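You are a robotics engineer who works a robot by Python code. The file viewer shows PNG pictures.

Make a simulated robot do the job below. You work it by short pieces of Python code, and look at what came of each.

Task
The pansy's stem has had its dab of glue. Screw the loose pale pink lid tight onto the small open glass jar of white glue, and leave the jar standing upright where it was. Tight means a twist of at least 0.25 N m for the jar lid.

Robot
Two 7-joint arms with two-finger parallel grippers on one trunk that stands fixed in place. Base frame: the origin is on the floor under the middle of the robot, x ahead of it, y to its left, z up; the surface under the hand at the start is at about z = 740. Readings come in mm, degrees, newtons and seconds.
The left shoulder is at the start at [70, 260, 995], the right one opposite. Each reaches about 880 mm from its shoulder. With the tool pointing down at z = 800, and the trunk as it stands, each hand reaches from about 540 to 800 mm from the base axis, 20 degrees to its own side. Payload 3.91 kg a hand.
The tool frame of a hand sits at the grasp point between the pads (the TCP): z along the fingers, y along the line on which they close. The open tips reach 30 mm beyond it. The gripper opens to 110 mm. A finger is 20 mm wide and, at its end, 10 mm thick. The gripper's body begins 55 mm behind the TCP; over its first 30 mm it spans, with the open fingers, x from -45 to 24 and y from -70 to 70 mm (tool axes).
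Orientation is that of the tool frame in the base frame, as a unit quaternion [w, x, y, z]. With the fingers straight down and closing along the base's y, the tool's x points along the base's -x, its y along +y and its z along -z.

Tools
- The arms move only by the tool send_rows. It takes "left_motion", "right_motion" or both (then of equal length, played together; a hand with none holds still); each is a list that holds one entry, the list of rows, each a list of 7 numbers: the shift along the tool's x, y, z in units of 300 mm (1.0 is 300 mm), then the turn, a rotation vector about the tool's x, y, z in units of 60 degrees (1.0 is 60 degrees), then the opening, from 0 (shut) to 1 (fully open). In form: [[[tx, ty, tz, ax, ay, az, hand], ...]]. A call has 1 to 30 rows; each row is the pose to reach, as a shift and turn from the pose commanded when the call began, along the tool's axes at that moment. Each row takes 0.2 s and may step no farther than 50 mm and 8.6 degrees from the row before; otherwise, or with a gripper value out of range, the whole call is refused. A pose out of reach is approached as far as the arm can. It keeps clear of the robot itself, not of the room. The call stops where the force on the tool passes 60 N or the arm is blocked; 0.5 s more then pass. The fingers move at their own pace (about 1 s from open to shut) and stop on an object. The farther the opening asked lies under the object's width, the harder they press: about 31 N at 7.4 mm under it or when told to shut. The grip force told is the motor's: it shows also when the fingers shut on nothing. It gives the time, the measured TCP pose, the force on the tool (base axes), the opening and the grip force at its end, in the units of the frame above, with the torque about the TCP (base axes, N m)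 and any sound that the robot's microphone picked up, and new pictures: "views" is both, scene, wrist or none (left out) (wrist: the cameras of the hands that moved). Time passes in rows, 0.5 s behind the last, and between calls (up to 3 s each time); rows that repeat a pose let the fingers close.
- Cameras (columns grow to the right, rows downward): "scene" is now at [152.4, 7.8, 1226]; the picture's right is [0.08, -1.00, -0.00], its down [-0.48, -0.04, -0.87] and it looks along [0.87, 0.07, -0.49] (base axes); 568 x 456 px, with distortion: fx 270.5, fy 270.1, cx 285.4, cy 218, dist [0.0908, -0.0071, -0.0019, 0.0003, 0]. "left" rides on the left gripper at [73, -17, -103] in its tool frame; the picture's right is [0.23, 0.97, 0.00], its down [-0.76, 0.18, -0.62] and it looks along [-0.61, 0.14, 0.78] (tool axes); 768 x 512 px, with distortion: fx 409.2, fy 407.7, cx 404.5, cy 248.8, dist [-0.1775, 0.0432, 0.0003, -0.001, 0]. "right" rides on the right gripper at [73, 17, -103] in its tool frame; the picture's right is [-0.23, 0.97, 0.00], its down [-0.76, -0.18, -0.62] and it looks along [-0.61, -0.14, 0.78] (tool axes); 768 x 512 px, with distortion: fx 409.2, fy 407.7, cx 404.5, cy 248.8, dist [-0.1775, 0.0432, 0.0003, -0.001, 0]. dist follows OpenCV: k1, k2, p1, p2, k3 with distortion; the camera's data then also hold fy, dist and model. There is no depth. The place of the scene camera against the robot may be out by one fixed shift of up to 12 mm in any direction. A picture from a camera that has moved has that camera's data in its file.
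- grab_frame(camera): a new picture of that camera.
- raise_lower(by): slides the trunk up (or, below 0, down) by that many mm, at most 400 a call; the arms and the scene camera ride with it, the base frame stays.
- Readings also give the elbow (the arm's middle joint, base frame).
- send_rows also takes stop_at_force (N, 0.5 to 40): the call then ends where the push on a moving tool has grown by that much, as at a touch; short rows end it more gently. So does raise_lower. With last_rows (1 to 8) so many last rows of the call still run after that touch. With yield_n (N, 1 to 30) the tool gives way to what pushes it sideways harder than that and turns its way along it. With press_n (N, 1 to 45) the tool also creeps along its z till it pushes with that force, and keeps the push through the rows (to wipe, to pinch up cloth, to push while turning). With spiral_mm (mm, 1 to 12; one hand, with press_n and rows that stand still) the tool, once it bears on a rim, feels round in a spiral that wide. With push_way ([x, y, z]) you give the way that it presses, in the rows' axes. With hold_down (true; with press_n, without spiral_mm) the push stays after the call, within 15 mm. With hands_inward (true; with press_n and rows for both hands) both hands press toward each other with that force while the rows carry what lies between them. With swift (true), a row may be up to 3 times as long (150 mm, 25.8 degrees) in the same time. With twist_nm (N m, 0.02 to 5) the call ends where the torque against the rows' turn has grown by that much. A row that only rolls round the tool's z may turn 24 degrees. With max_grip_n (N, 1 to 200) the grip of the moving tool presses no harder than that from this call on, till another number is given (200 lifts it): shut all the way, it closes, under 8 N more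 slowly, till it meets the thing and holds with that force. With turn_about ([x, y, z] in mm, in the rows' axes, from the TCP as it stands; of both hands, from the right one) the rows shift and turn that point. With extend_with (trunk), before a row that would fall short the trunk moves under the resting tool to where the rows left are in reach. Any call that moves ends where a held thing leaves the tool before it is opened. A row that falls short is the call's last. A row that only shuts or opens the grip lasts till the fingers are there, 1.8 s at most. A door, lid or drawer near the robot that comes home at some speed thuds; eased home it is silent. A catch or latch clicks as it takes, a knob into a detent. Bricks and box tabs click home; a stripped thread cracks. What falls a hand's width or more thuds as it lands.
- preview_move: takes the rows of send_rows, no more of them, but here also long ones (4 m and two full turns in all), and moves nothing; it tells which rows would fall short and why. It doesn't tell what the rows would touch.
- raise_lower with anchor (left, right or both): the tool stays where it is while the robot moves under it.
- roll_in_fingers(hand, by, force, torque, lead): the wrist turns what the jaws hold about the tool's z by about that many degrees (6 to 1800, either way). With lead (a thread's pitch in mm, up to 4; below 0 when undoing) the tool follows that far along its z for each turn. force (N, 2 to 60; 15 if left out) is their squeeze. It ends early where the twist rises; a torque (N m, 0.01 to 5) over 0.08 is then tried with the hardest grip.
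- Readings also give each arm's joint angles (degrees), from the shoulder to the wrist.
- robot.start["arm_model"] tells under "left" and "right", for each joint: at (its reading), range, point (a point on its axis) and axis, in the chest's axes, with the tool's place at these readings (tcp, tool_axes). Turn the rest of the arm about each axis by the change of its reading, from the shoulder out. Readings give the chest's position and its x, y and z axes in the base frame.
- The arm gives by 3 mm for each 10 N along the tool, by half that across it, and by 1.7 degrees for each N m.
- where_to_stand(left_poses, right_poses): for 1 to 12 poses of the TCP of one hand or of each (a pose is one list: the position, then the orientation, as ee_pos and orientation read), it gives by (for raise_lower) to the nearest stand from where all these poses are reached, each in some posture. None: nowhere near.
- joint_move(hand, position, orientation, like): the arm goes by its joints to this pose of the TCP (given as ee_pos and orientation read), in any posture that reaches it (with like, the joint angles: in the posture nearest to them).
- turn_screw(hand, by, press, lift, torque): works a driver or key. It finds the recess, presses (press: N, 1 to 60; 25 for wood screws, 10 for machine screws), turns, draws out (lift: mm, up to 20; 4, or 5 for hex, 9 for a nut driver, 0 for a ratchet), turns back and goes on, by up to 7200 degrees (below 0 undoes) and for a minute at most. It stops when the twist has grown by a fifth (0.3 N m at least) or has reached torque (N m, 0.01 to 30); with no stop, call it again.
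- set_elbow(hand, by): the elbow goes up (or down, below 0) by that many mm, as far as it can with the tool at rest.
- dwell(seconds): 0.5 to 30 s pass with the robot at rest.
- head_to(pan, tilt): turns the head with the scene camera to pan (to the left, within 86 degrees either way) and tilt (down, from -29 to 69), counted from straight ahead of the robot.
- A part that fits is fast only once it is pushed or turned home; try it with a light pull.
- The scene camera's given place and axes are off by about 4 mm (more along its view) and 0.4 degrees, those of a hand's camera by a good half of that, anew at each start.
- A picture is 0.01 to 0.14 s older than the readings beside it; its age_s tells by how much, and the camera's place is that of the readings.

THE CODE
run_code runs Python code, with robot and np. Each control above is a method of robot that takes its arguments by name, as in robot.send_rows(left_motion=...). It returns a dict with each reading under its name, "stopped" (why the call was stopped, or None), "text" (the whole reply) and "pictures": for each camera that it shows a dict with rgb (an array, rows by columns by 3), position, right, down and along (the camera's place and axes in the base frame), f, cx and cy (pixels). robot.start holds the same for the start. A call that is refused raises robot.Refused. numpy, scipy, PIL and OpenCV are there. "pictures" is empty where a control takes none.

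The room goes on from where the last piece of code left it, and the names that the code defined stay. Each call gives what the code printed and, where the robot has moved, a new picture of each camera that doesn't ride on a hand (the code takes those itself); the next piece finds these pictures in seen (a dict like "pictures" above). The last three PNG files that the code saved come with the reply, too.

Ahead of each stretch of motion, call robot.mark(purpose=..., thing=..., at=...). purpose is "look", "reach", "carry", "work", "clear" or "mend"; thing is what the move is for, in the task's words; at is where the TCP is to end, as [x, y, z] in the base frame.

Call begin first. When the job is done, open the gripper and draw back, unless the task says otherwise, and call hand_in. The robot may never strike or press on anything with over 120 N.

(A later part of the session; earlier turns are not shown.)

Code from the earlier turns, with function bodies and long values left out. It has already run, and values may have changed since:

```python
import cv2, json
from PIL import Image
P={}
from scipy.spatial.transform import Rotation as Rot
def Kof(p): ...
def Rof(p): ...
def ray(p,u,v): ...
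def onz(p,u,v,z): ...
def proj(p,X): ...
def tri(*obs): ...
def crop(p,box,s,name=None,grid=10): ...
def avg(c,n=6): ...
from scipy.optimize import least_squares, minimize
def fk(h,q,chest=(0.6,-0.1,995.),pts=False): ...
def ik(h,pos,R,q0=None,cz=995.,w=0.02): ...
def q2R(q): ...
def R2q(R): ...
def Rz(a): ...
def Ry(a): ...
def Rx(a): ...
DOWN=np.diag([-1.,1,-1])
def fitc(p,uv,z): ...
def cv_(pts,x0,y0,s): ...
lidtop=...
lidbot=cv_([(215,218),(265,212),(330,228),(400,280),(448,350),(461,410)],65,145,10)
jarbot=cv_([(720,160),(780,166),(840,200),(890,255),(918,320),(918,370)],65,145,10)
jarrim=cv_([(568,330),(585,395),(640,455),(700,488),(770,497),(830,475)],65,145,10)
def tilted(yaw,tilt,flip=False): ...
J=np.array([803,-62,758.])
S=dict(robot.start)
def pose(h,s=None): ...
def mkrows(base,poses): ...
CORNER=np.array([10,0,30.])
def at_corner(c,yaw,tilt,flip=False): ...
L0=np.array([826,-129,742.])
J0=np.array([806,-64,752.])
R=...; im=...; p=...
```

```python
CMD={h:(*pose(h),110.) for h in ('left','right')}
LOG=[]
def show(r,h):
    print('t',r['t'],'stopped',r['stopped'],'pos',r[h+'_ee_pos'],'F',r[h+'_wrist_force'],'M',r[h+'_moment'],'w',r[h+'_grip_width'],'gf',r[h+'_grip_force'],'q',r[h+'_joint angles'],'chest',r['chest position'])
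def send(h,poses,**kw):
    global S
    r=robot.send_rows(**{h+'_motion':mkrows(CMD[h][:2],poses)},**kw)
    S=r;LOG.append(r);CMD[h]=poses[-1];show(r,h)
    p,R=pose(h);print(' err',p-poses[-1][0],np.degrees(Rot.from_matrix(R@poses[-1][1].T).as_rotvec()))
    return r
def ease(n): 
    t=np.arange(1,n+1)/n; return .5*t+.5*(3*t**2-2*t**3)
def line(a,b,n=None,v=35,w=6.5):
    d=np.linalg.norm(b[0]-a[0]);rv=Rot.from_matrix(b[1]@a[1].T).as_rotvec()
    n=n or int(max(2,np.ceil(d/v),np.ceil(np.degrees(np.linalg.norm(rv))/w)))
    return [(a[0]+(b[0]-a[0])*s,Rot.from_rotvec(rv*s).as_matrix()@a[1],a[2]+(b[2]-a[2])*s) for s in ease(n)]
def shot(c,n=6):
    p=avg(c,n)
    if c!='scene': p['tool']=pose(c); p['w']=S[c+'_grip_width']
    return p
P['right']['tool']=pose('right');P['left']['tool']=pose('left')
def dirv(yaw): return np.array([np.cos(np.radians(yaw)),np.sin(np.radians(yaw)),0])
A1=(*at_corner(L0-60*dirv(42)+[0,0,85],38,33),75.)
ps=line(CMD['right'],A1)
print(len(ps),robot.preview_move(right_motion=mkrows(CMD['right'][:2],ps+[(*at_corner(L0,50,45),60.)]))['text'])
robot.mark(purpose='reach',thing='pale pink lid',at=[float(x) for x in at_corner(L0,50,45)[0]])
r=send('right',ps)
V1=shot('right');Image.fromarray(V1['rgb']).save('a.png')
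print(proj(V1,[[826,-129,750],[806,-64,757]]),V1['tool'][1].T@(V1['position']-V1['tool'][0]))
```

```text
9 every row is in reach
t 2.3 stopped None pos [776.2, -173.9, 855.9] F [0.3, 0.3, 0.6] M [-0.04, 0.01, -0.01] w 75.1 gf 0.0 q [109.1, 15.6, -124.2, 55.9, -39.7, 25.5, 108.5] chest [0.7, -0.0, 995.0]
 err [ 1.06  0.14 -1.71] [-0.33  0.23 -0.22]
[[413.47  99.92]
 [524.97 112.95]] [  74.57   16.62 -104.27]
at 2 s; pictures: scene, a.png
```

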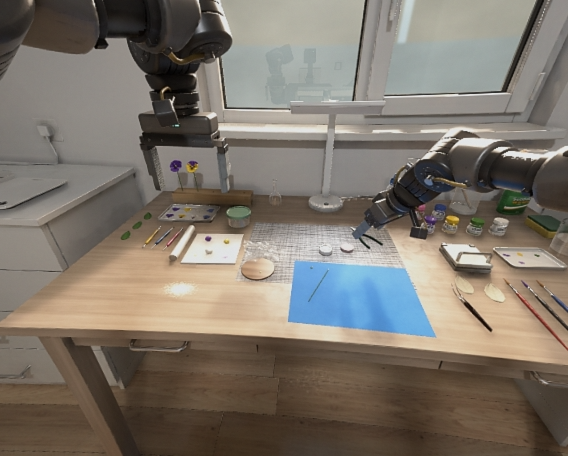

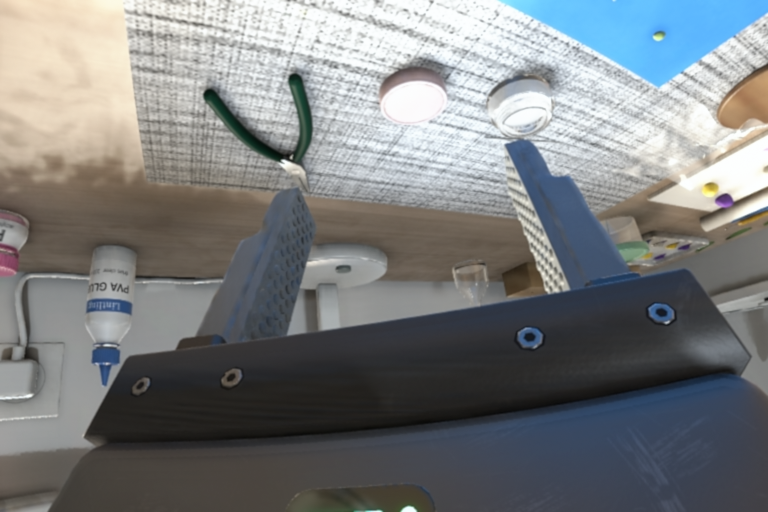

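```python
crop(V1,(365,50,465,140),11,'a.png');crop(V1,(472,60,572,150),11,'b.png')
print(r['text'])
for i in range(3):
    g=robot.grab_frame(camera='right');print(g.keys() if i==0 else '',g['pictures']['right']['position'],g['pictures']['right']['along'],g.get('right_ee_pos'))
Rc=CMD['right'][1];print(Rc.T@(V1['position']-CMD['right'][0]),Rc.T@Rof(V1),V1['tool'][1].T@Rof(V1))
np.set_printoptions(precision=4)
print(P['right']['tool'][1].T@Rof(P['right']));print(Rc.T@Rof(V1));print(V1['tool'][1].T@Rof(V1))
np.set_printoptions(precision=2)
print(fk('right',r['right_joint angles']))
```

```text
t: 2.3
left_ee_pos: [602.3, 212.7, 1047.4]
left_orientation: [0.0, 0.0, 1.0, 0.001]
left_wrist_force: [0.0, -0.2, -0.6]
left_moment: [-0.01, 0.03, 0.01]
left_grip_width: 110.0
left_grip_force: 0.1
left_joint angles: [136.2, 0.8, -145.5, 54.7, -83.7, 66.3, 122.9]
left_elbow: [349.3, 246.1, 1250.5]
right_ee_pos: [776.2, -173.9, 855.9]
right_orientation: [0.266, -0.311, 0.908, 0.09]
right_wrist_force: [0.3, 0.3, 0.6]
right_moment: [-0.04, 0.01, -0.01]
right_grip_width: 75.1
right_grip_force: 0.0
right_joint angles: [109.1, 15.6, -124.2, 55.9, -39.7, 25.5, 108.5]
right_elbow: [424.6, -339.4, 1100.0]
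right joints allow a turn about the tool's z of: [110.0, -300.0]
trunk travel left (down, up): [-505.0, 435.0]
chest position: [0.7, -0.0, 995.0]
chest axes: [[1.0, 0.0, -0.0003], [0.0, 1.0, -0.0001], [0.0003, 0.0001, 1.0]]
head pan, tilt: [4.4, 29.1]
dict_keys(['stopped', 'text', 'taken', 'pictures']) [ 671.9 -233.6  903.5] [ 0.82  0.46 -0.33] None
 [ 671.9 -233.6  903.5] [ 0.82  0.46 -0.33] None
 [ 671.9 -233.6  903.5] [ 0.82  0.46 -0.33] None
[  73.99   16.63 -102.77] [[-0.23 -0.77 -0.6 ]
 [ 0.97 -0.18 -0.14]
 [ 0.   -0.62  0.79]] [[-0.23 -0.76 -0.61]
 [ 0.97 -0.18 -0.14]
 [-0.   -0.62  0.78]]
[[-0.2297 -0.7618 -0.6057]
 [ 0.9733 -0.18   -0.1427]
 [-0.0003 -0.6223  0.7828]]
[[-0.2301 -0.7654 -0.601 ]
 [ 0.9732 -0.1793 -0.1442]
 [ 0.0026 -0.6181  0.7861]]
[[-0.228  -0.7616 -0.6066]
 [ 0.9737 -0.18   -0.14  ]
 [-0.0026 -0.6225  0.7826]]
(array([ 774.78, -173.77,  855.85]), array([[-0.67, -0.61,  0.43],
       [-0.52,  0.79,  0.33],
       [-0.54, -0.  , -0.84]]))
at 2 s; pictures: a.png, b.png
```

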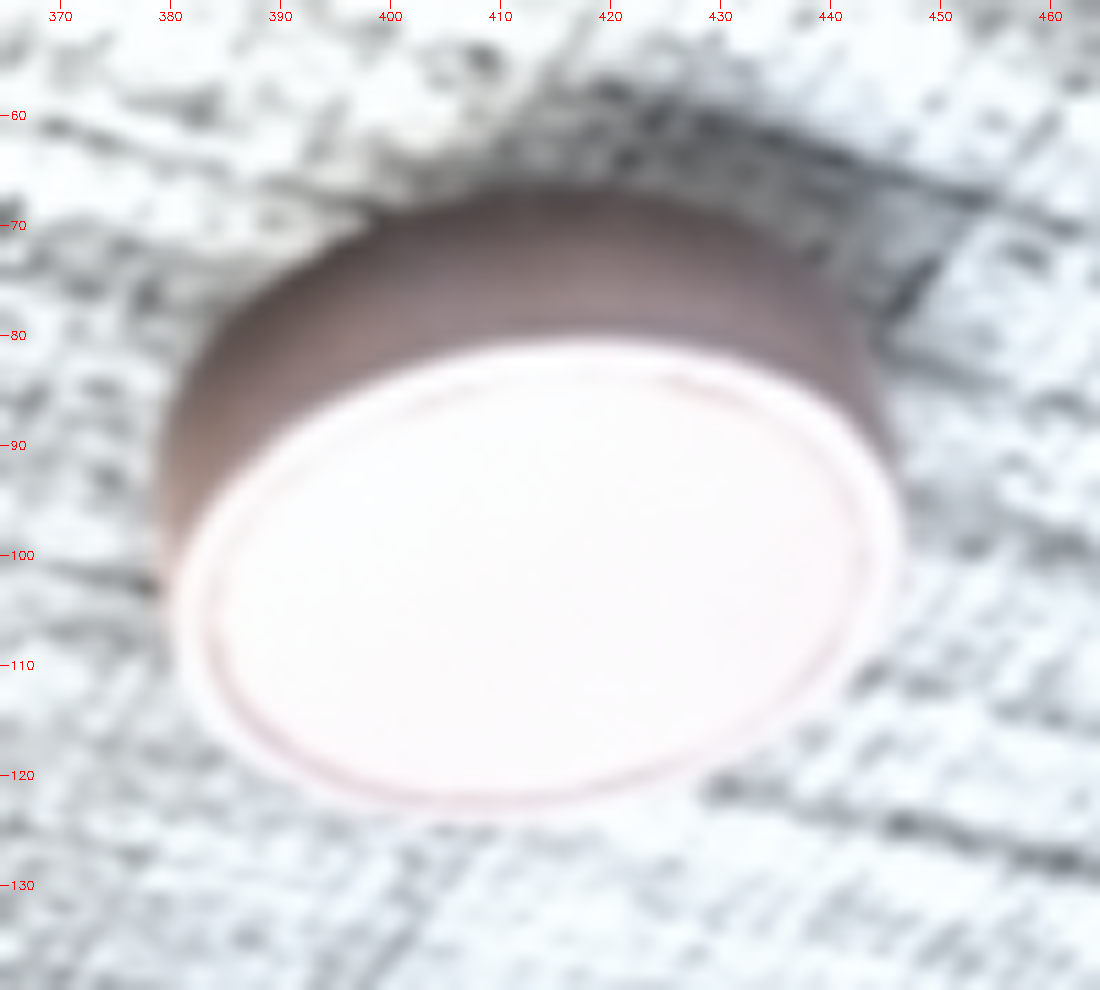

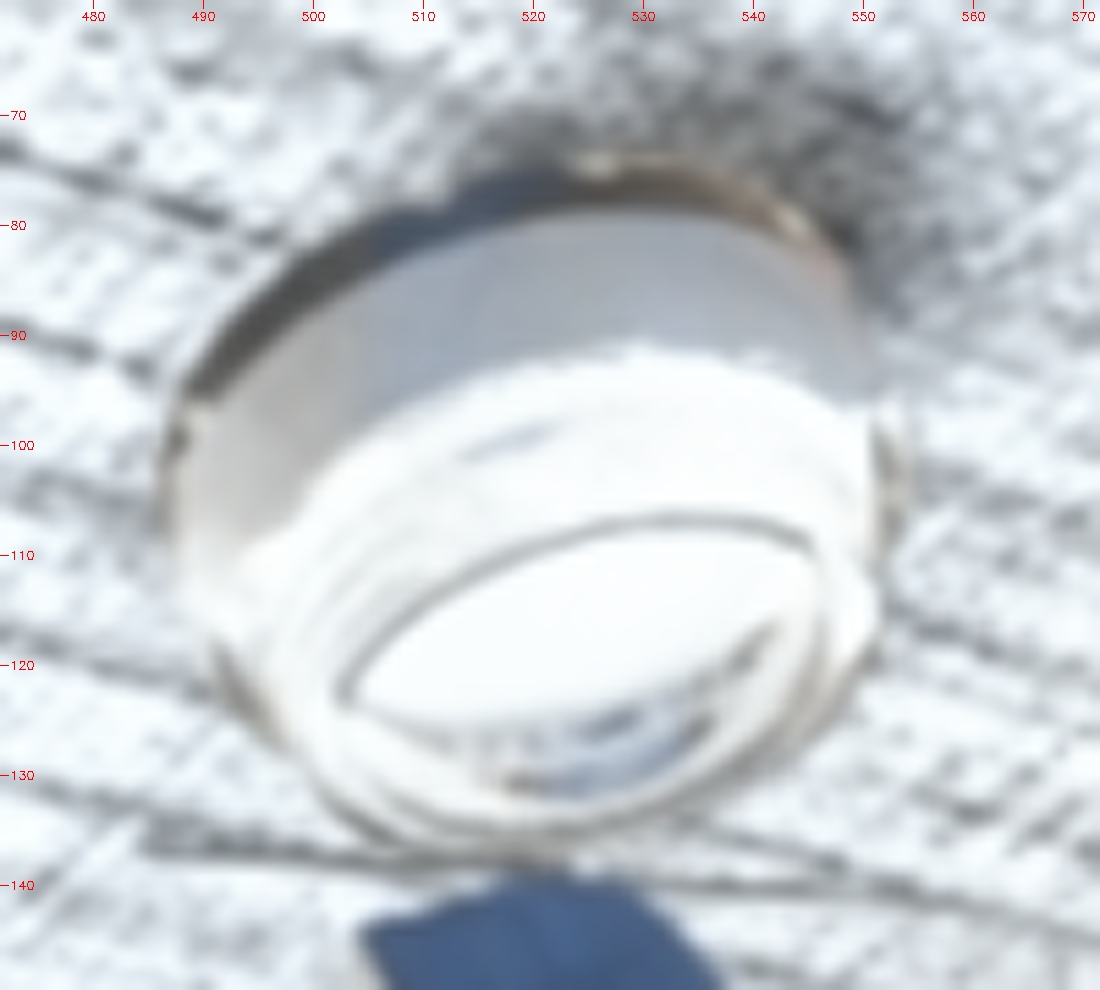

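```python
lt1=cv_([(172,590),(215,495),(300,420),(400,372),(500,345),(600,337),(700,345),(800,380),(870,440),(905,520)],365,50,11)
lb1=cv_([(165,440),(200,365),(260,295),(350,232),(450,195),(550,184),(650,195),(740,228),(810,280)],365,50,11)
lr1=cv_([(215,620),(240,700),(330,775),(470,802),(620,782),(740,730),(830,650),(862,550),(820,455),(720,392),(600,372),(440,395),(290,470)],365,50,11)
jb1=cv_([(185,385),(230,315),(300,255),(380,212),(480,175),(600,152),(680,155),(760,185),(830,235)],472,60,11)
ji1=cv_([(342,692),(390,635),(480,575),(580,535),(680,519),(770,528),(815,550)],472,60,11)
jo1=cv_([(365,790),(420,822),(500,838),(600,830),(700,790),(780,725),(822,640)],472,60,11)
for z in (738,740,742):
    print(z,'lidbot',fitc(V1,lb1,z),fitc(P['left'],lidbot,z));print('  jarbot',fitc(V1,jb1,z),fitc(P['left'],jarbot,z))
for z in (747,749,751): print(z,'lidtop',fitc(V1,lt1,z),fitc(V1,lr1,z),fitc(P['left'],lidtop,z))
for z in (756,758,760,762,764): print(z,'rim',fitc(V1,ji1,z),fitc(V1,jo1,z),fitc(V1,ji1+jo1,z))
print(tri((P['left'],168,121),(P['right'],679,136),(V1,659,36)))
print(tri((P['left'],210,151),(P['right'],711,151.5),(V1,658,87)))
```

```text
738 lidbot (array([ 829.73, -126.8 ,   18.39]), np.float64(0.1904293907935197)) (array([ 827.79, -131.75,   20.19]), np.float64(0.09841168041686313))
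  jarbot (array([811.24, -59.19,  20.36]), np.float64(0.1550487487448077)) (array([807.83, -65.7 ,  19.11]), np.float64(0.16728890550769174))
740 lidbot (array([ 827.83, -128.09,   18.17]), np.float64(0.18812812927334815)) (array([ 826.33, -130.16,   20.09]), np.float64(0.09793255831162075))
  jarbot (array([809.55, -61.29,  20.11]), np.float64(0.15317504785362102)) (array([806.48, -64.43,  19.01]), np.float64(0.16647445124524804))
742 lidbot (array([ 825.92, -129.38,   17.95]), np.float64(0.1858268677531774)) (array([ 824.88, -128.58,   20.  ]), np.float64(0.09745343620636135))
  jarbot (array([807.87, -63.4 ,  19.86]), np.float64(0.15130134696246464)) (array([805.12, -63.17,  18.92]), np.float64(0.1656599969827941))
747 lidtop (array([ 831.94, -125.35,   19.77]), np.float64(0.07771633322304075)) (array([ 832.25, -125.28,   17.47]), np.float64(0.12752096965399845)) (array([ 827.67, -130.55,   19.11]), np.float64(0.21302090489245162))
749 lidtop (array([ 829.9 , -126.73,   19.52]), np.float64(0.07672315324575942)) (array([ 830.2 , -126.67,   17.24]), np.float64(0.12589130869994955)) (array([ 826.18, -128.93,   19.02]), np.float64(0.21196057186660416))
751 lidtop (array([ 827.85, -128.11,   19.27]), np.float64(0.07572997326845611)) (array([ 828.15, -128.05,   17.02]), np.float64(0.124261647745908)) (array([ 824.7 , -127.32,   18.92]), np.float64(0.2109002388407769))
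756 rim (array([814.49, -55.48,  15.63]), np.float64(0.09778332114156288)) (array([815.24, -55.32,  13.56]), np.float64(0.23018498951239819)) (array([814.02, -56.42,  14.73]), np.float64(0.49277127142230515))
758 rim (array([812.56, -57.9 ,  15.41]), np.float64(0.0964574456006836)) (array([813.3 , -57.73,  13.38]), np.float64(0.22706383711225275)) (array([812.09, -58.82,  14.53]), np.float64(0.48608962706403197))
760 rim (array([810.62, -60.31,  15.2 ]), np.float64(0.09513157005977813)) (array([811.36, -60.15,  13.19]), np.float64(0.22394268471209478)) (array([810.17, -61.22,  14.33]), np.float64(0.47940798270577184))
762 rim (array([808.69, -62.73,  14.99]), np.float64(0.0938056945188596)) (array([809.41, -62.57,  13.01]), np.float64(0.22082153231190554)) (array([808.24, -63.63,  14.13]), np.float64(0.47272633834749517))
764 rim (array([806.76, -65.14,  14.78]), np.float64(0.09247981897794628)) (array([807.47, -64.99,  12.82]), np.float64(0.21770037991174046)) (array([806.31, -66.03,  13.93]), np.float64(0.4660446939892295))
(array([730.91, -23.21, 742.25]), [1.3, 2.0, 2.0])
(array([759.79,  23.66, 740.46]), [1.0, 1.1, 1.4])
at 2 s; pictures: none, as the robot has not moved
```

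```python
L0=np.array([827.5,-128.2,742.])
A2=(*at_corner(L0-20*dirv(50)+[0,0,24],50,45),56.)
r=send('right',line(CMD['right'],A2,n=6))
V2=shot('right');Image.fromarray(V2['rgb']).save('a.png')
crop(V2,(270,90,670,260),3,'b.png',20)
print(proj(V2,[[827.5,-128.2,751],[808.3,-62.8,762]]),V2['tool'][1].T@(V2['position']-V2['tool'][0]),fk('right',r['right_joint angles'])[0],CMD['right'][0])
W2=shot('left');crop(W2,(0,100,200,240),6,'c.png',20)
```

```text
t 4.2 stopped None pos [806.2, -155.5, 793.6] F [-1.4, -0.3, 0.2] M [-0.01, 0.01, -0.02] w 55.0 gf 0.2 q [96.8, 16.6, -120.5, 46.7, -22.5, 29.1, 95.9] chest [0.6, -0.0, 995.0]
 err [ 0.65 -1.15 -0.68] [ 0.01 -0.15 -0.08]
[[406.93 144.99]
 [535.26 169.78]] [  74.65   16.44 -103.86] [ 805.97 -155.38  794.66] [ 805.55 -154.35  794.28]
at 4 s; pictures: scene, a.png, b.png, c.png
```

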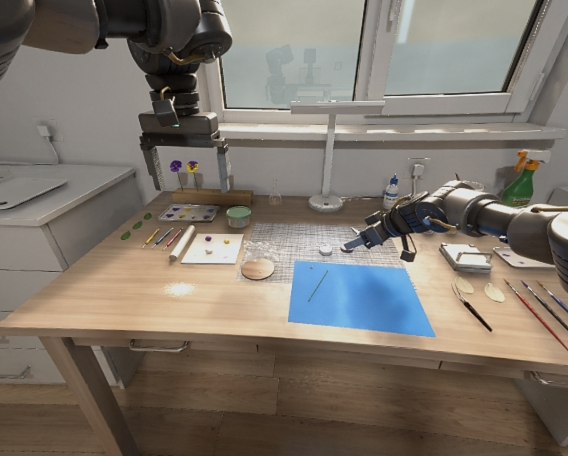

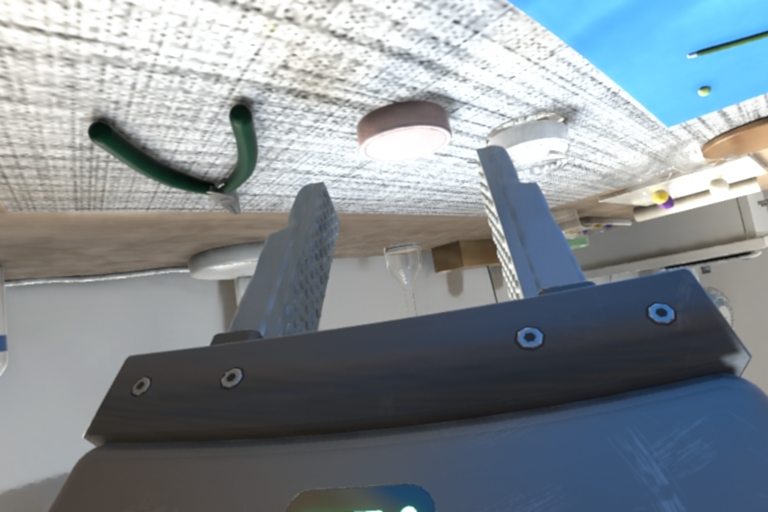

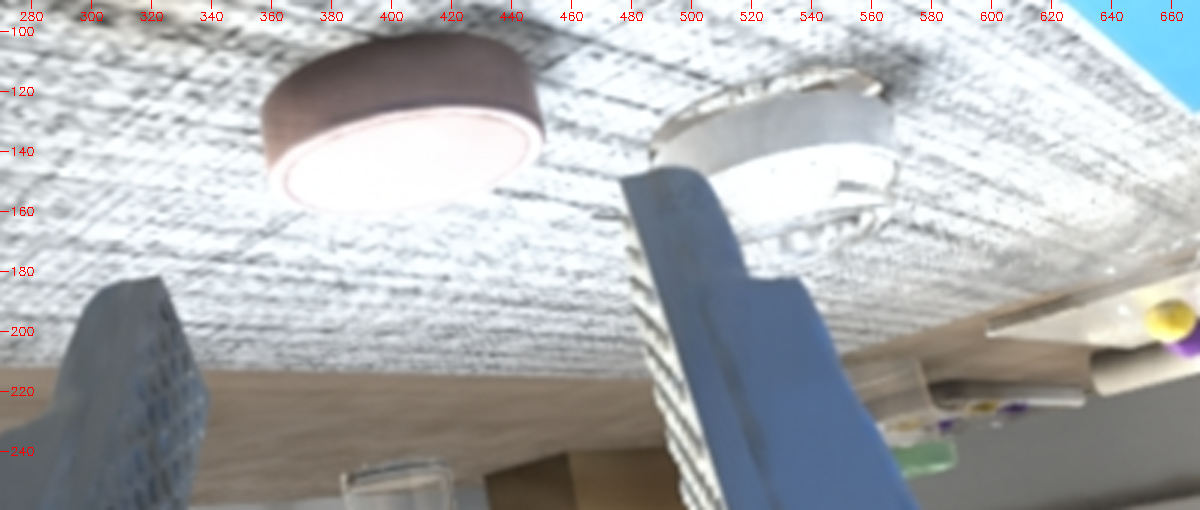

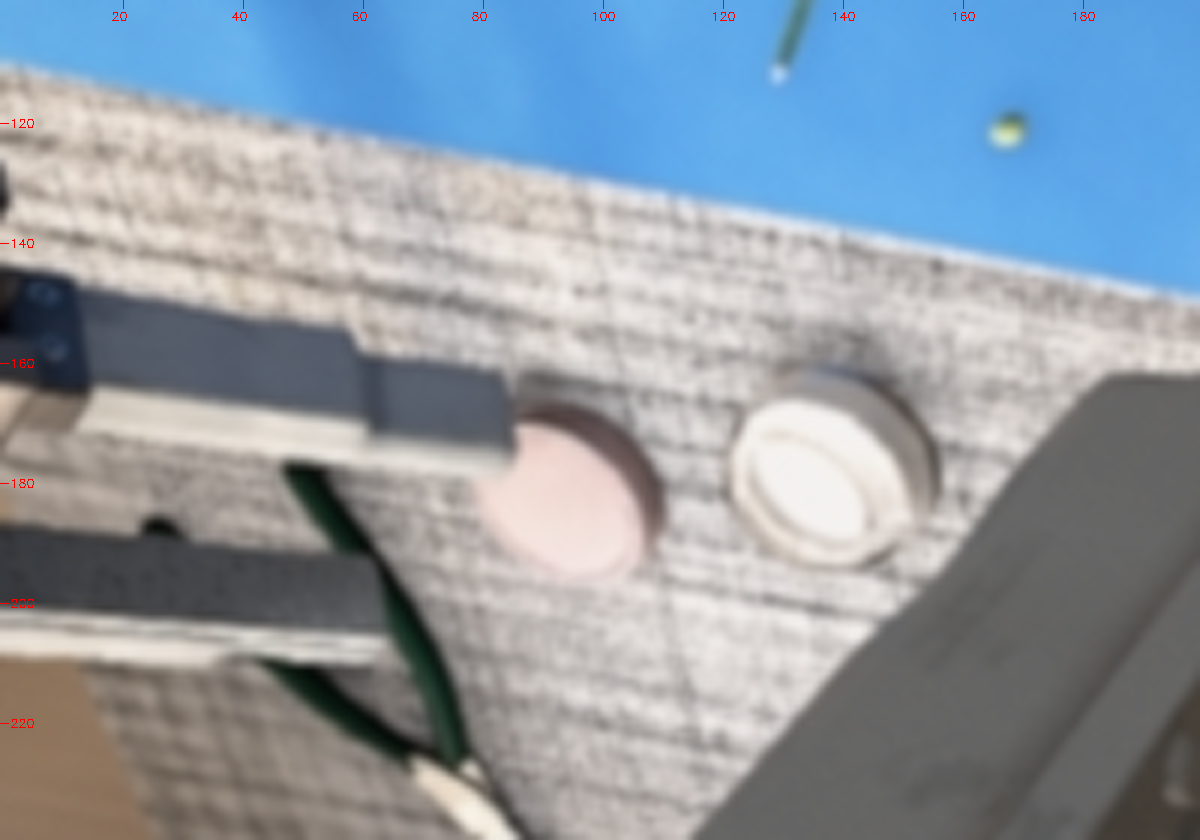

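```python
RCT=P['right']['tool'][1].T@Rof(P['right'])
def camtool(c,rv,p=V2):
    R=Rot.from_rotvec(np.radians(rv)).as_matrix()@RCT
    q={k:p[k] for k in('f','fy','cx','cy','dist')};q.update(position=np.array(c),right=R[:,0],down=R[:,1],along=R[:,2]);return q
obs=[([10,55,30],(552.5,134.5)),([-10,55,30],(554,184)),([10,-55,30],(257,197)),([-10,-55,30],(276.5,235)),([10,37.5,30],(504.3,144.3)),([10,27.5,30],(476.3,149)),([10,-27.5,30],(323,181.5)),([-10,-27.5,30],(339,225))]
X=np.array([o[0] for o in obs],float);U=np.array([o[1] for o in obs])
def f(a): return np.r_[(proj(camtool(a[:3],a[3:6]),X+np.sign(X)*[0,a[6],0])-U).ravel()/.6,(a[:3]-[73.5,16.5,-103.3])/2.,a[3:6]/.25,a[6]/.5]
s=least_squares(f,[73,17,-103,0,0,0,0]);print(s.x,s.fun);CAL=s.x
def recal(p,tool=None):
    t,R=tool or p['tool'];c=camtool(CAL[:3],CAL[3:6]);q=dict(p)
    q.update(position=t+R@c['position'],right=R@c['right'],down=R@c['down'],along=R@c['along']);return q
crop(V2,(345,90,465,170),10,'a.png')
crop(V2,(470,100,590,190),10,'b.png')
t,R=V2['tool']
print(proj(W2,[t+R@k for k in ([10,37.5,30],[-10,37.5,30],[-10,27.5,30],[10,-27.5,30],[-10,-27.5,30])]))
```

```text
[  74.76   17.78 -103.06    0.07    0.06   -0.22    1.03] [ 0.37  1.01  0.08 -0.86 -0.89 -0.99  0.8   2.73 -0.45 -0.47 -0.35  0.57 -0.5  -0.44  1.09 -1.58  0.63  0.64  0.12  0.29  0.23 -0.89  2.06]
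[[ 83.78 162.45]
 [ 86.65 176.86]
 [ 83.02 181.77]
 [ 62.04 193.11]
 [ 64.69 207.01]]
at 4 s; pictures: a.png, b.png
```

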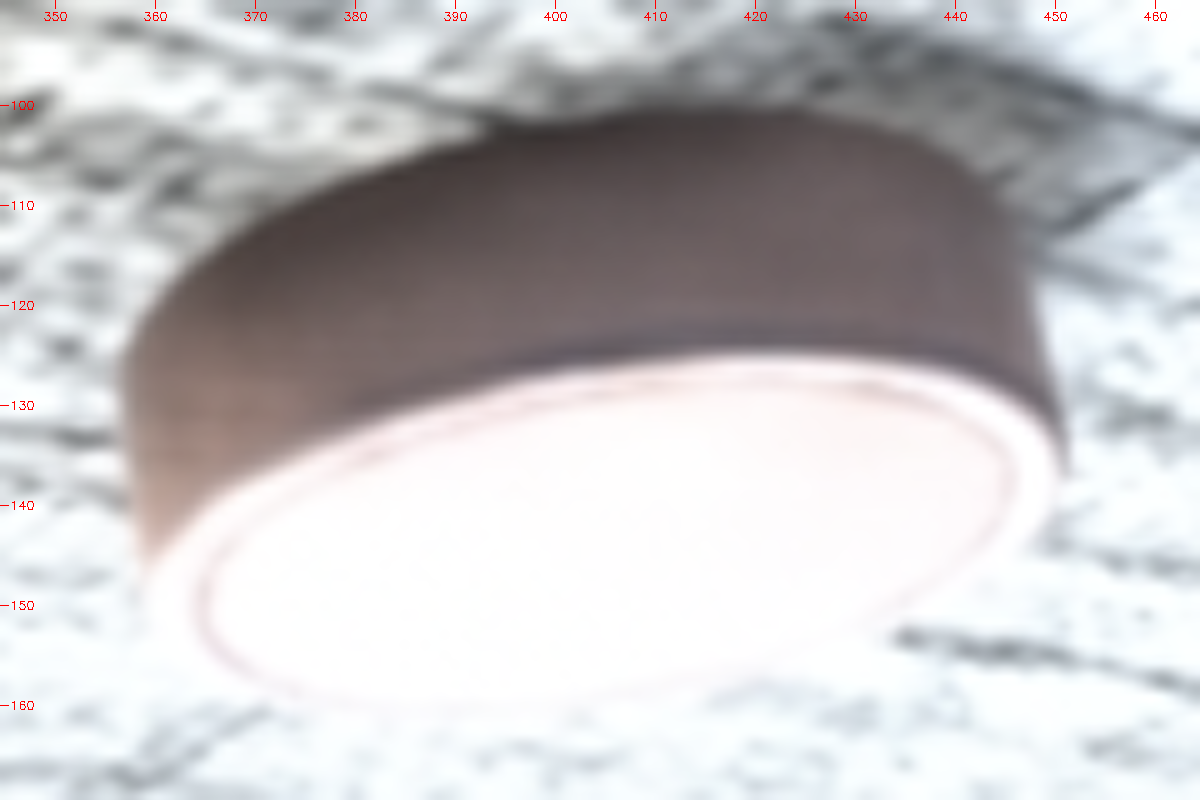

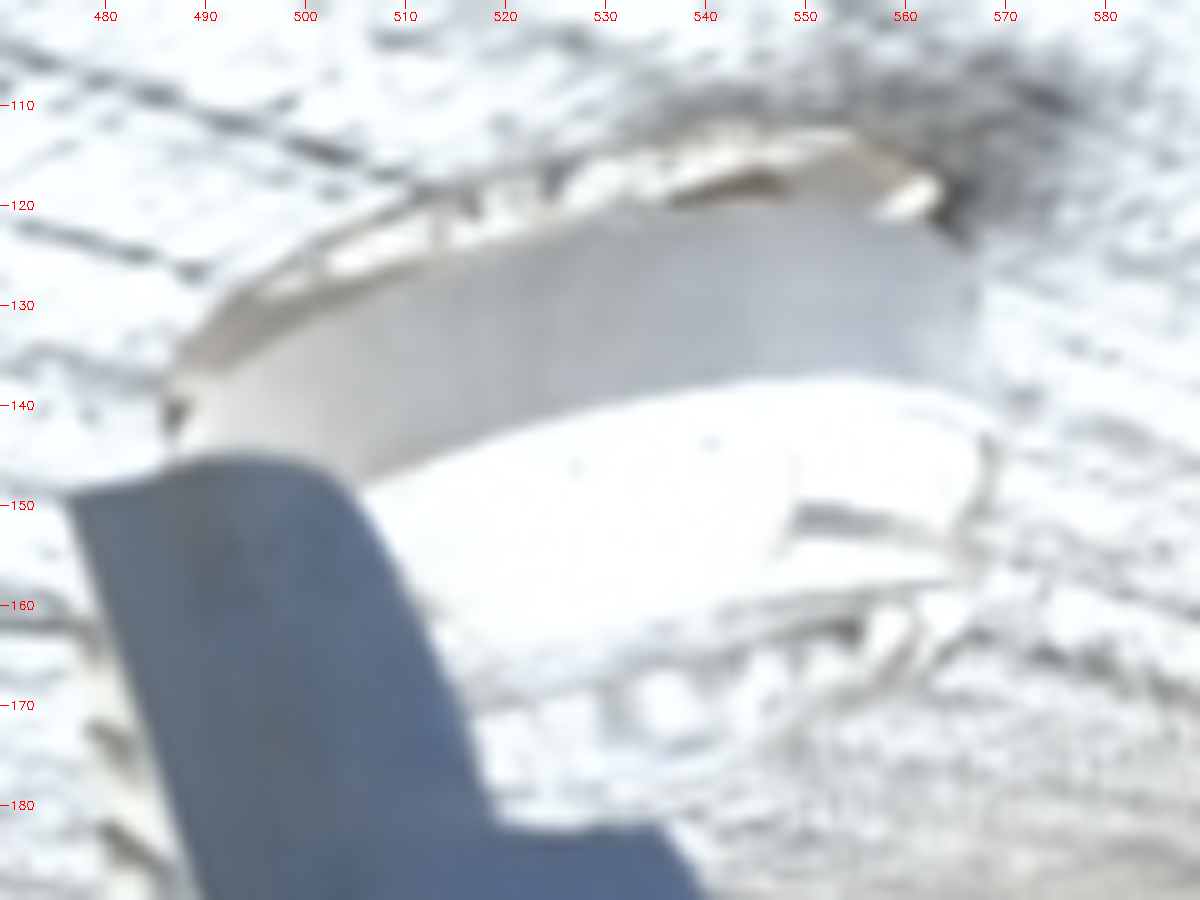

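```python
TH=np.linspace(0,2*np.pi,181)
def circ(c,r): return np.c_[c[0]+r*np.cos(TH),c[1]+r*np.sin(TH),np.full(len(TH),c[2])]
def pdist(C,uv):
    uv=np.array(uv,float);A=C[:-1];B=C[1:];d=B-A
    t=np.clip(((uv[:,None]-A)*d).sum(2)/(d*d).sum(1),0,1);Q=A+t[...,None]*d;D=np.linalg.norm(uv[:,None]-Q,axis=2);i=D.argmin(1);k=np.arange(len(uv))
    e=uv-Q[k,i];return D[k,i]*np.sign(d[i,0]*e[:,1]-d[i,1]*e[:,0])
def cres(p,c,r,uv): return pdist(proj(p,circ(c,r)),uv)
def sres(p,c,r,uv):
    out=[]
    for u,v in uv:
        o,d=ray(p,u,v);n=np.array([-d[1],d[0]]);n/=np.linalg.norm(n)
        out.append((abs(n@(np.array(c[:2])-o[:2]))-r)*p['f']/np.linalg.norm(np.array(c)-o))
    return np.array(out)
lb2=cv_([(140,325),(200,262),(300,200),(400,163),(500,130),(600,117),(700,108),(800,112),(900,135),(970,175)],345,90,10)
lt2=cv_([(165,548),(220,495),(300,455),(400,415),(500,388),(600,367),(700,356),(800,352),(900,361),(980,384),(1040,425)],345,90,10)
lr2=cv_([(203,605),(230,545),(300,490),(400,442),(550,402),(700,383),(850,386),(950,408),(1012,475),(980,545),(880,615),(720,672),(250,680)],345,90,10)
ls2=cv_([(122,400),(133,490),(1036,300),(1054,390)],345,90,10)
jb2=cv_([(185,345),(250,283),(330,235),(420,197),(550,163),(650,135),(750,122),(850,128),(920,165)],470,100,10)
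js2=cv_([(163,410),(985,320)],470,100,10)
for mode in (0,1):
    v1,v2=(V1,V2) if mode==0 else (recal(V1),recal(V2))
    def f(a):
        x,y,z0,h,r,rb,rr,jx,jy,jr,jh,ji=a
        return np.r_[cres(v1,(x,y,z0),rb,lb1),cres(v2,(x,y,z0),rb,lb2),cres(v1,(x,y,z0+h),r,lt1),cres(v2,(x,y,z0+h),r,lt2),cres(v1,(x,y,z0+h),rr,lr1),cres(v2,(x,y,z0+h),rr,lr2),sres(v2,(x,y,z0),rb,ls2),
          .5*cres(P['left'],(x,y,z0+h),r,lidtop),cres(v1,(jx,jy,z0),jr,jb1),cres(v2,(jx,jy,z0),jr,jb2),.5*cres(P['left'],(jx,jy,z0),jr,jarbot),cres(v1,(jx,jy,z0+jh),ji,ji1+jo1)]
    s=least_squares(f,[827,-128,740,11,19,19,17,808,-63,19,22,14]);print(s.x,np.std(s.fun))
    def f2(a):
        x,y,z0,h,r,rr=a
        return np.r_[cres(v2,(x,y,z0),19,lb2),cres(v2,(x,y,z0+h),r,lt2),cres(v2,(x,y,z0+h),rr,lr2),sres(v2,(x,y,z0),19,ls2)]
    s=least_squares(f2,[827,-128,740,11,19,17]);print(' v2 only',s.x,np.std(s.fun))
```

```text
[ 828.54 -127.91  740.42   10.19   19.44   19.18   17.09  808.87  -62.46   19.55   20.61   14.15] 0.5174357064895269
 v2 only [ 826.93 -129.67  741.48   10.1    19.18   16.89] 0.3251511983519923
[ 826.6  -128.18  740.62   10.11   19.2    18.94   16.89  807.12  -63.71   19.41   20.3    13.97] 0.4227582864095546
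 v2 only [ 826.2  -128.5   740.86   10.08   19.17   16.88] 0.31959939463812864
at 4 s; pictures: none, as the robot has not moved
```

```python
L0=np.array([826.5,-128.3,742.4])
A3=(*at_corner(L0,50,45),48.)
r=send('right',line(CMD['right'],A3,n=5),stop_at_force=6)
V3=shot('right');v=recal(V3)
def over(p,box,s,circs,name,grid=10):
    im=crop(p,box,s,None,grid)
    for c,rr in circs:
        for u,w in proj(p,circ(c,rr))[::4]: cv2.circle(im,(int((u-box[0]+.5)*s),int((w-box[1]+.5)*s)),1,(0,200,0),-1)
    Image.fromarray(im).save(name)
over(v,(310,120,510,230),6,[((826.5,-128.3,740.7),19),((826.5,-128.3,750.8),19.2)],'a.png')
over(v,(480,130,630,240),8,[((807.1,-63.7,740.7),19.4),((807.1,-63.7,761),16.5)],'b.png')
Image.fromarray(V3['rgb']).save('c.png')
print(V3['tool'][0]+V3['tool'][1]@CORNER)
```

```text
t 6.0 stopped None pos [817.3, -139.0, 771.0] F [-0.2, 0.0, -0.7] M [0.03, -0.05, 0.01] w 49.0 gf 0.1 q [92.9, 11.9, -121.0, 37.9, -21.4, 32.0, 95.2] chest [0.7, 0.1, 995.0]
 err [-0.11  0.13  0.32] [ 0.01 -0.15 -0.08]
[ 826.48 -128.18  742.74]
at 6 s; pictures: scene, a.png, b.png, c.png
```

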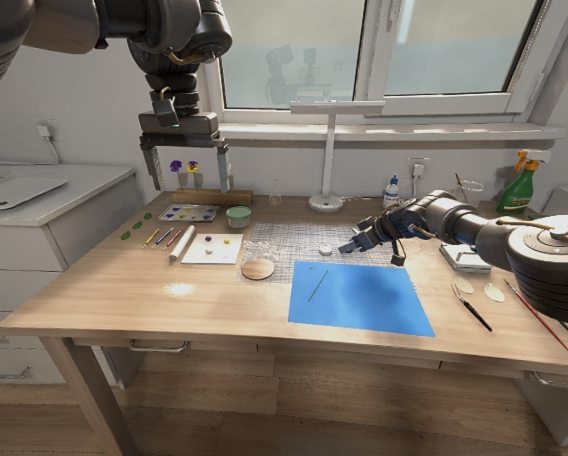

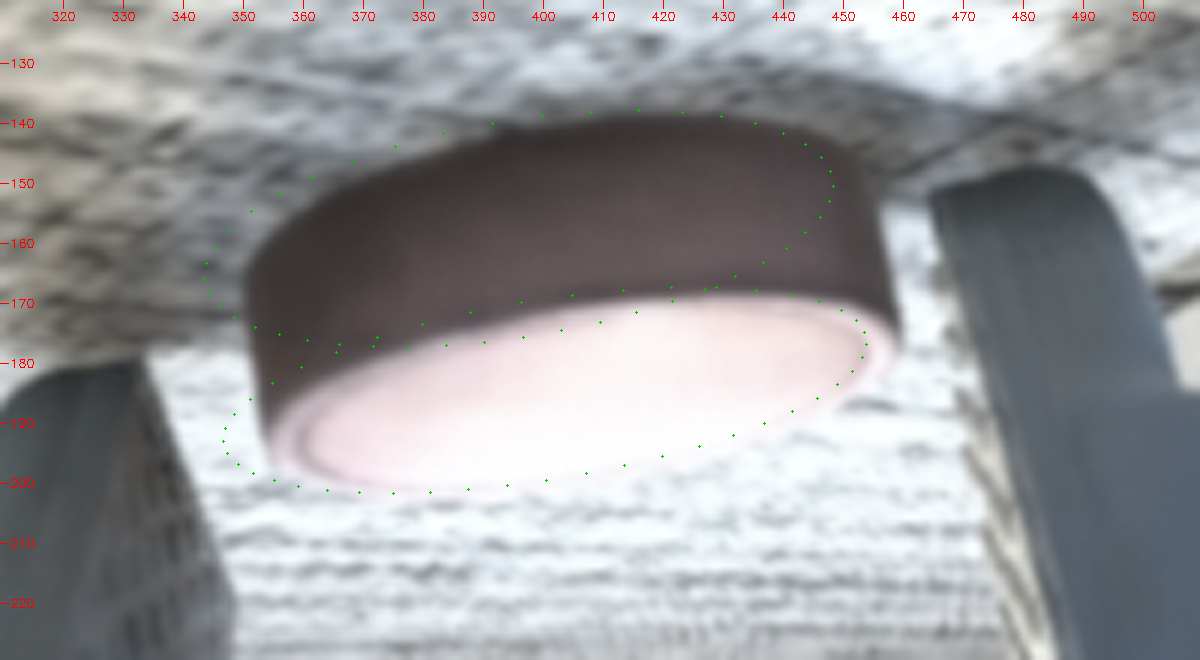

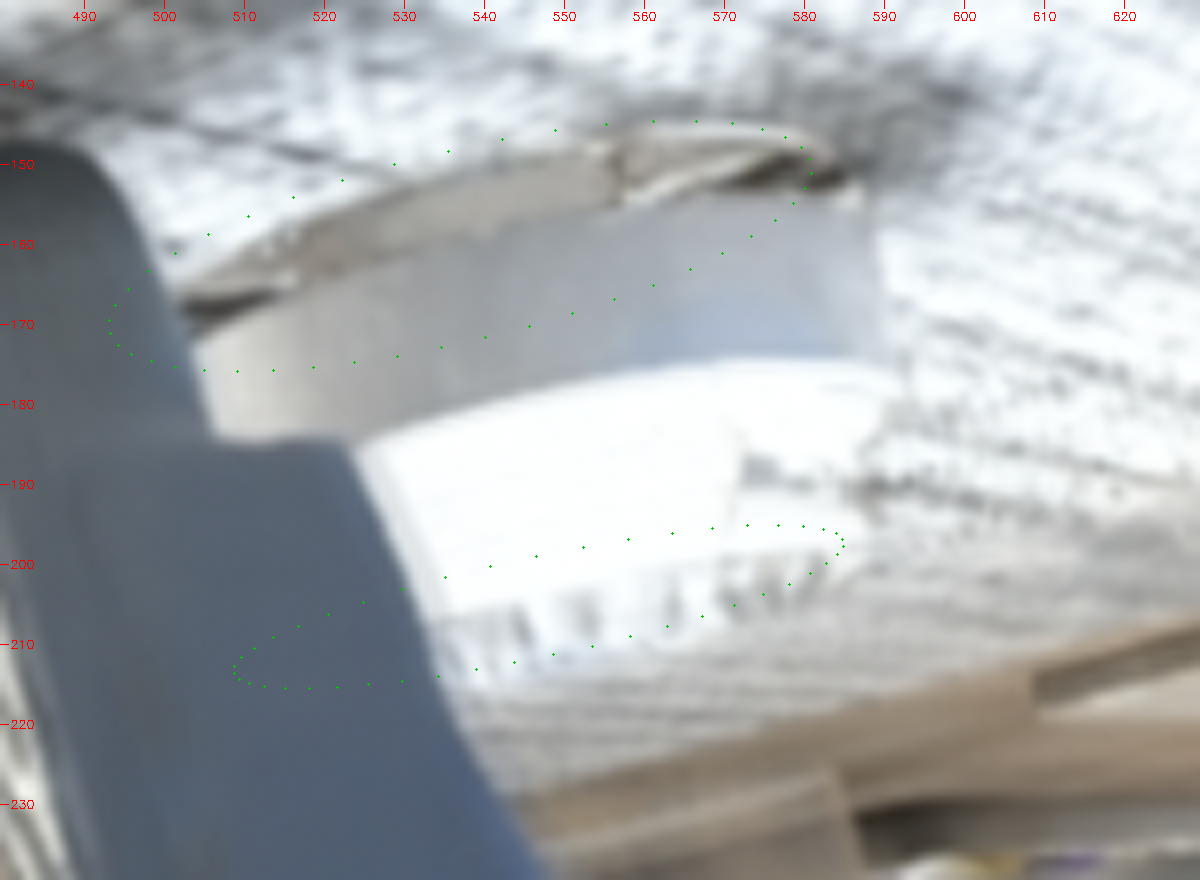

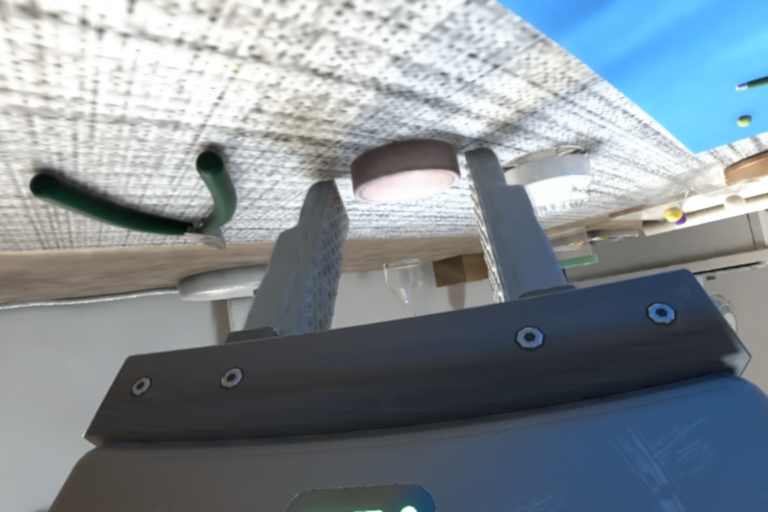

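```python
r=send('right',[(A3[0],A3[1],0.)])
V4=shot('right');v=recal(V4)
over(v,(310,120,510,230),6,[((826.5,-128.3,740.7),19),((826.5,-128.3,750.8),19.2)],'a.png')
W4=shot('left');crop(W4,(40,140,170,220),9,'c.png',10)
for p_ in (V3,V4): print(p_['position'],p_['tool'][1].T@(p_['position']-p_['tool'][0]))
```

```text
t 7.3 stopped None pos [817.0, -139.2, 770.7] F [0.8, 0.4, -0.1] M [0.01, 0.01, -0.05] w 37.9 gf 30.8 q [92.8, 11.6, -121.0, 37.3, -21.3, 32.3, 95.2] chest [0.6, -0.0, 995.0]
 err [-0.41 -0.07  0.02] [-0.02  0.   -0.2 ]
[ 724.1 -225.8  791.9] [  74.41   15.39 -104.32]
[ 724.5 -225.8  791.7] [  74.17   14.75 -103.82]
at 7 s; pictures: scene, a.png, c.png
```

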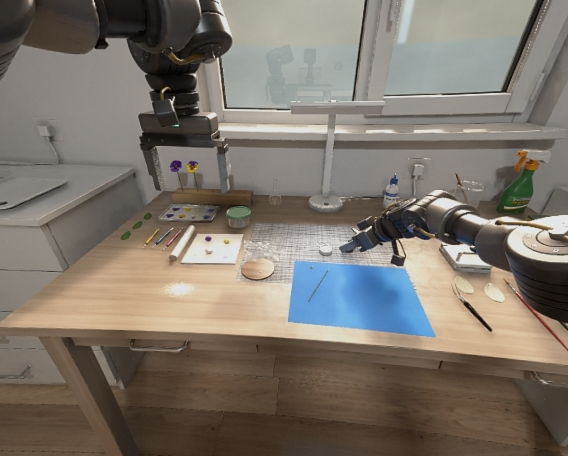

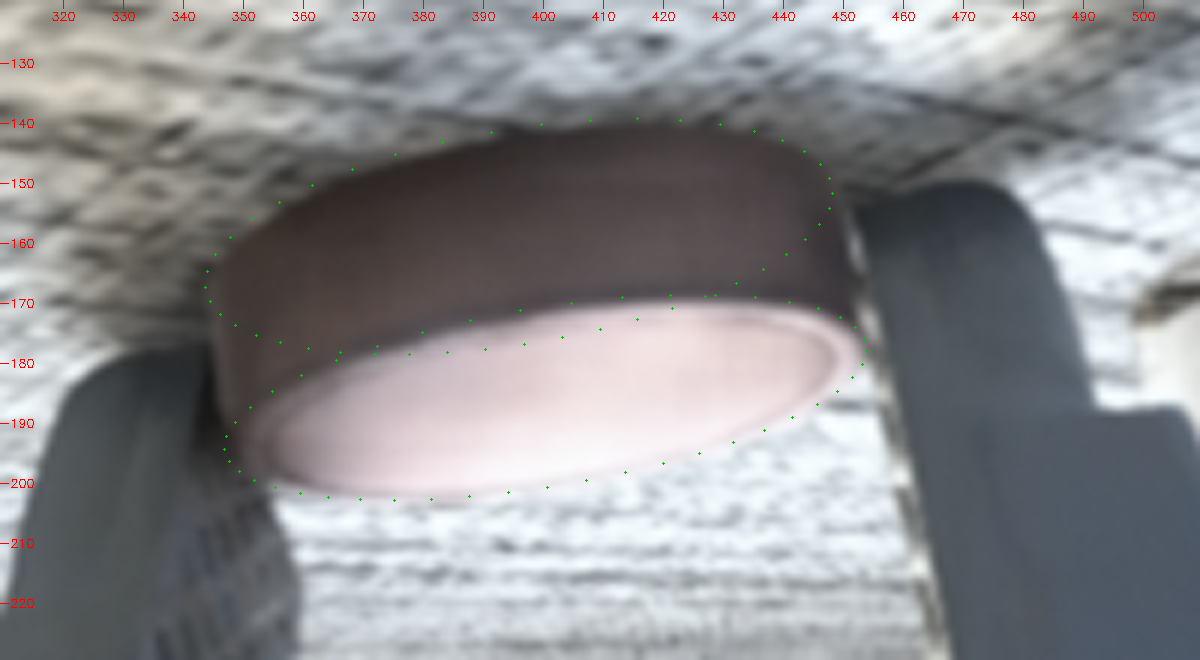

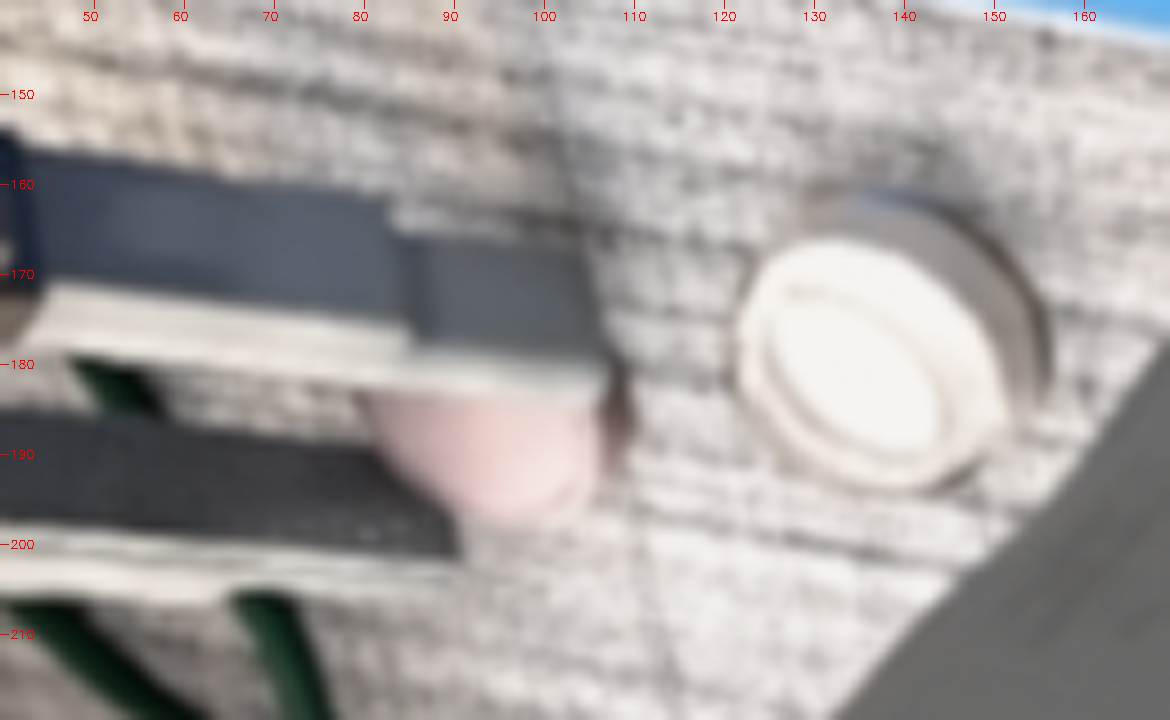

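```python
JC=np.array([807.0,-63.3])
q=np.array(S['right_joint angles'])
for y in (50,58,62,65,68,50,30,10,-10,-15,-20,-25,-30):
    q,e,a=ik('right',*at_corner([*JC,755],y,45),q,w=0.003);print(y,q,round(e,1),round(a,1))
def bez(Ps,s):
    Ps=[np.array(p,float) for p in Ps]
    while len(Ps)>1: Ps=[a+(b-a)*s for a,b in zip(Ps[:-1],Ps[1:])]
    return Ps[0]
H=np.array([*JC,770.])
ps=[(*at_corner(bez([L0,L0+[0,0,48],H+[5,-16,16],H],s),50+12*s,45),0.) for s in ease(10)]
print([ (p[0]+p[1]@CORNER).round() for p in ps])
robot.mark(purpose='carry',thing='pale pink lid',at=[float(x) for x in at_corner([*JC,756],62,45)[0]])
r=send('right',ps)
V5=shot('right');v=recal(V5)
c=V5['tool'][0]+V5['tool'][1]@CORNER;print(c,V5['tool'][1].T@(V5['position']-V5['tool'][0]))
over(v,(320,60,480,220),6,[((*JC,740.7),19.4),((*JC,761),16.5),((*c[:2],c[2]-1.7),19)],'a.png')
W5=shot('left');crop(W5,(60,140,190,220),9,'c.png',10)
```

```text
50 [  95.43    9.72 -118.5    46.98  -23.76   23.04   99.38] 0.0 0.0
58 [  94.3     7.27 -121.73   38.53  -20.7    35.01   94.43] 0.0 0.0
62 [  93.26    5.3  -123.97   32.61  -18.75   42.01   92.58] 0.0 0.0
65 [  92.02    3.29 -126.25   26.72  -16.62   48.13   91.91] 0.0 0.0
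68 [  89.72    0.33 -130.21   17.91  -11.88   56.08   93.79] 0.0 0.0
50 [  97.07    9.13 -124.88   48.13  -18.06   24.2   105.17] 0.0 0.0
30 [  99.18    8.95 -121.92   58.67  -26.8     2.23  121.36] 0.0 0.0
10 [  99.21    3.33 -119.18   57.94  -40.06  -11.41  139.45] 0.0 0.0
-10 [  96.75   -7.27 -116.92   43.36  -55.16  -15.92  153.91] 0.0 0.0
-15 [  95.49  -11.17 -116.94   35.9   -58.35  -15.33  155.53] 0.0 0.0
-20 [  93.33  -16.69 -117.83   23.89  -60.8   -13.13  154.75] 0.0 0.0
-25 [ 88.45 -20.1  -85.74   6.54 -55.32 -37.77 128.4 ] 0.0 0.0
-30 [ 86.62 -20.34 -68.19   4.6  -44.21 -53.54 114.69] 0.0 0.0
[array([ 826., -128.,  751.]), array([ 826., -125.,  761.]), array([ 824., -120.,  770.]), array([ 822., -112.,  776.]), array([ 819., -102.,  780.]), array([815., -91., 781.]), array([812., -81., 779.]), array([810., -73., 776.]), array([808., -67., 773.]), array([807., -63., 770.])]
t 9.8 stopped None pos [800.3, -76.6, 798.1] F [0.2, 0.2, -0.8] M [-0.01, -0.02, -0.03] w 37.9 gf 30.6 q [95.2, 5.5, -126.7, 33.8, -16.2, 43.0, 96.3] chest [0.0, -0.3, 994.9]
 err [-0.06 -0.81 -0.18] [-0.07  0.09  0.03]
[806.89 -64.15 769.79] [  73.83   15.7  -102.77]
at 10 s; pictures: scene, a.png, c.png
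```

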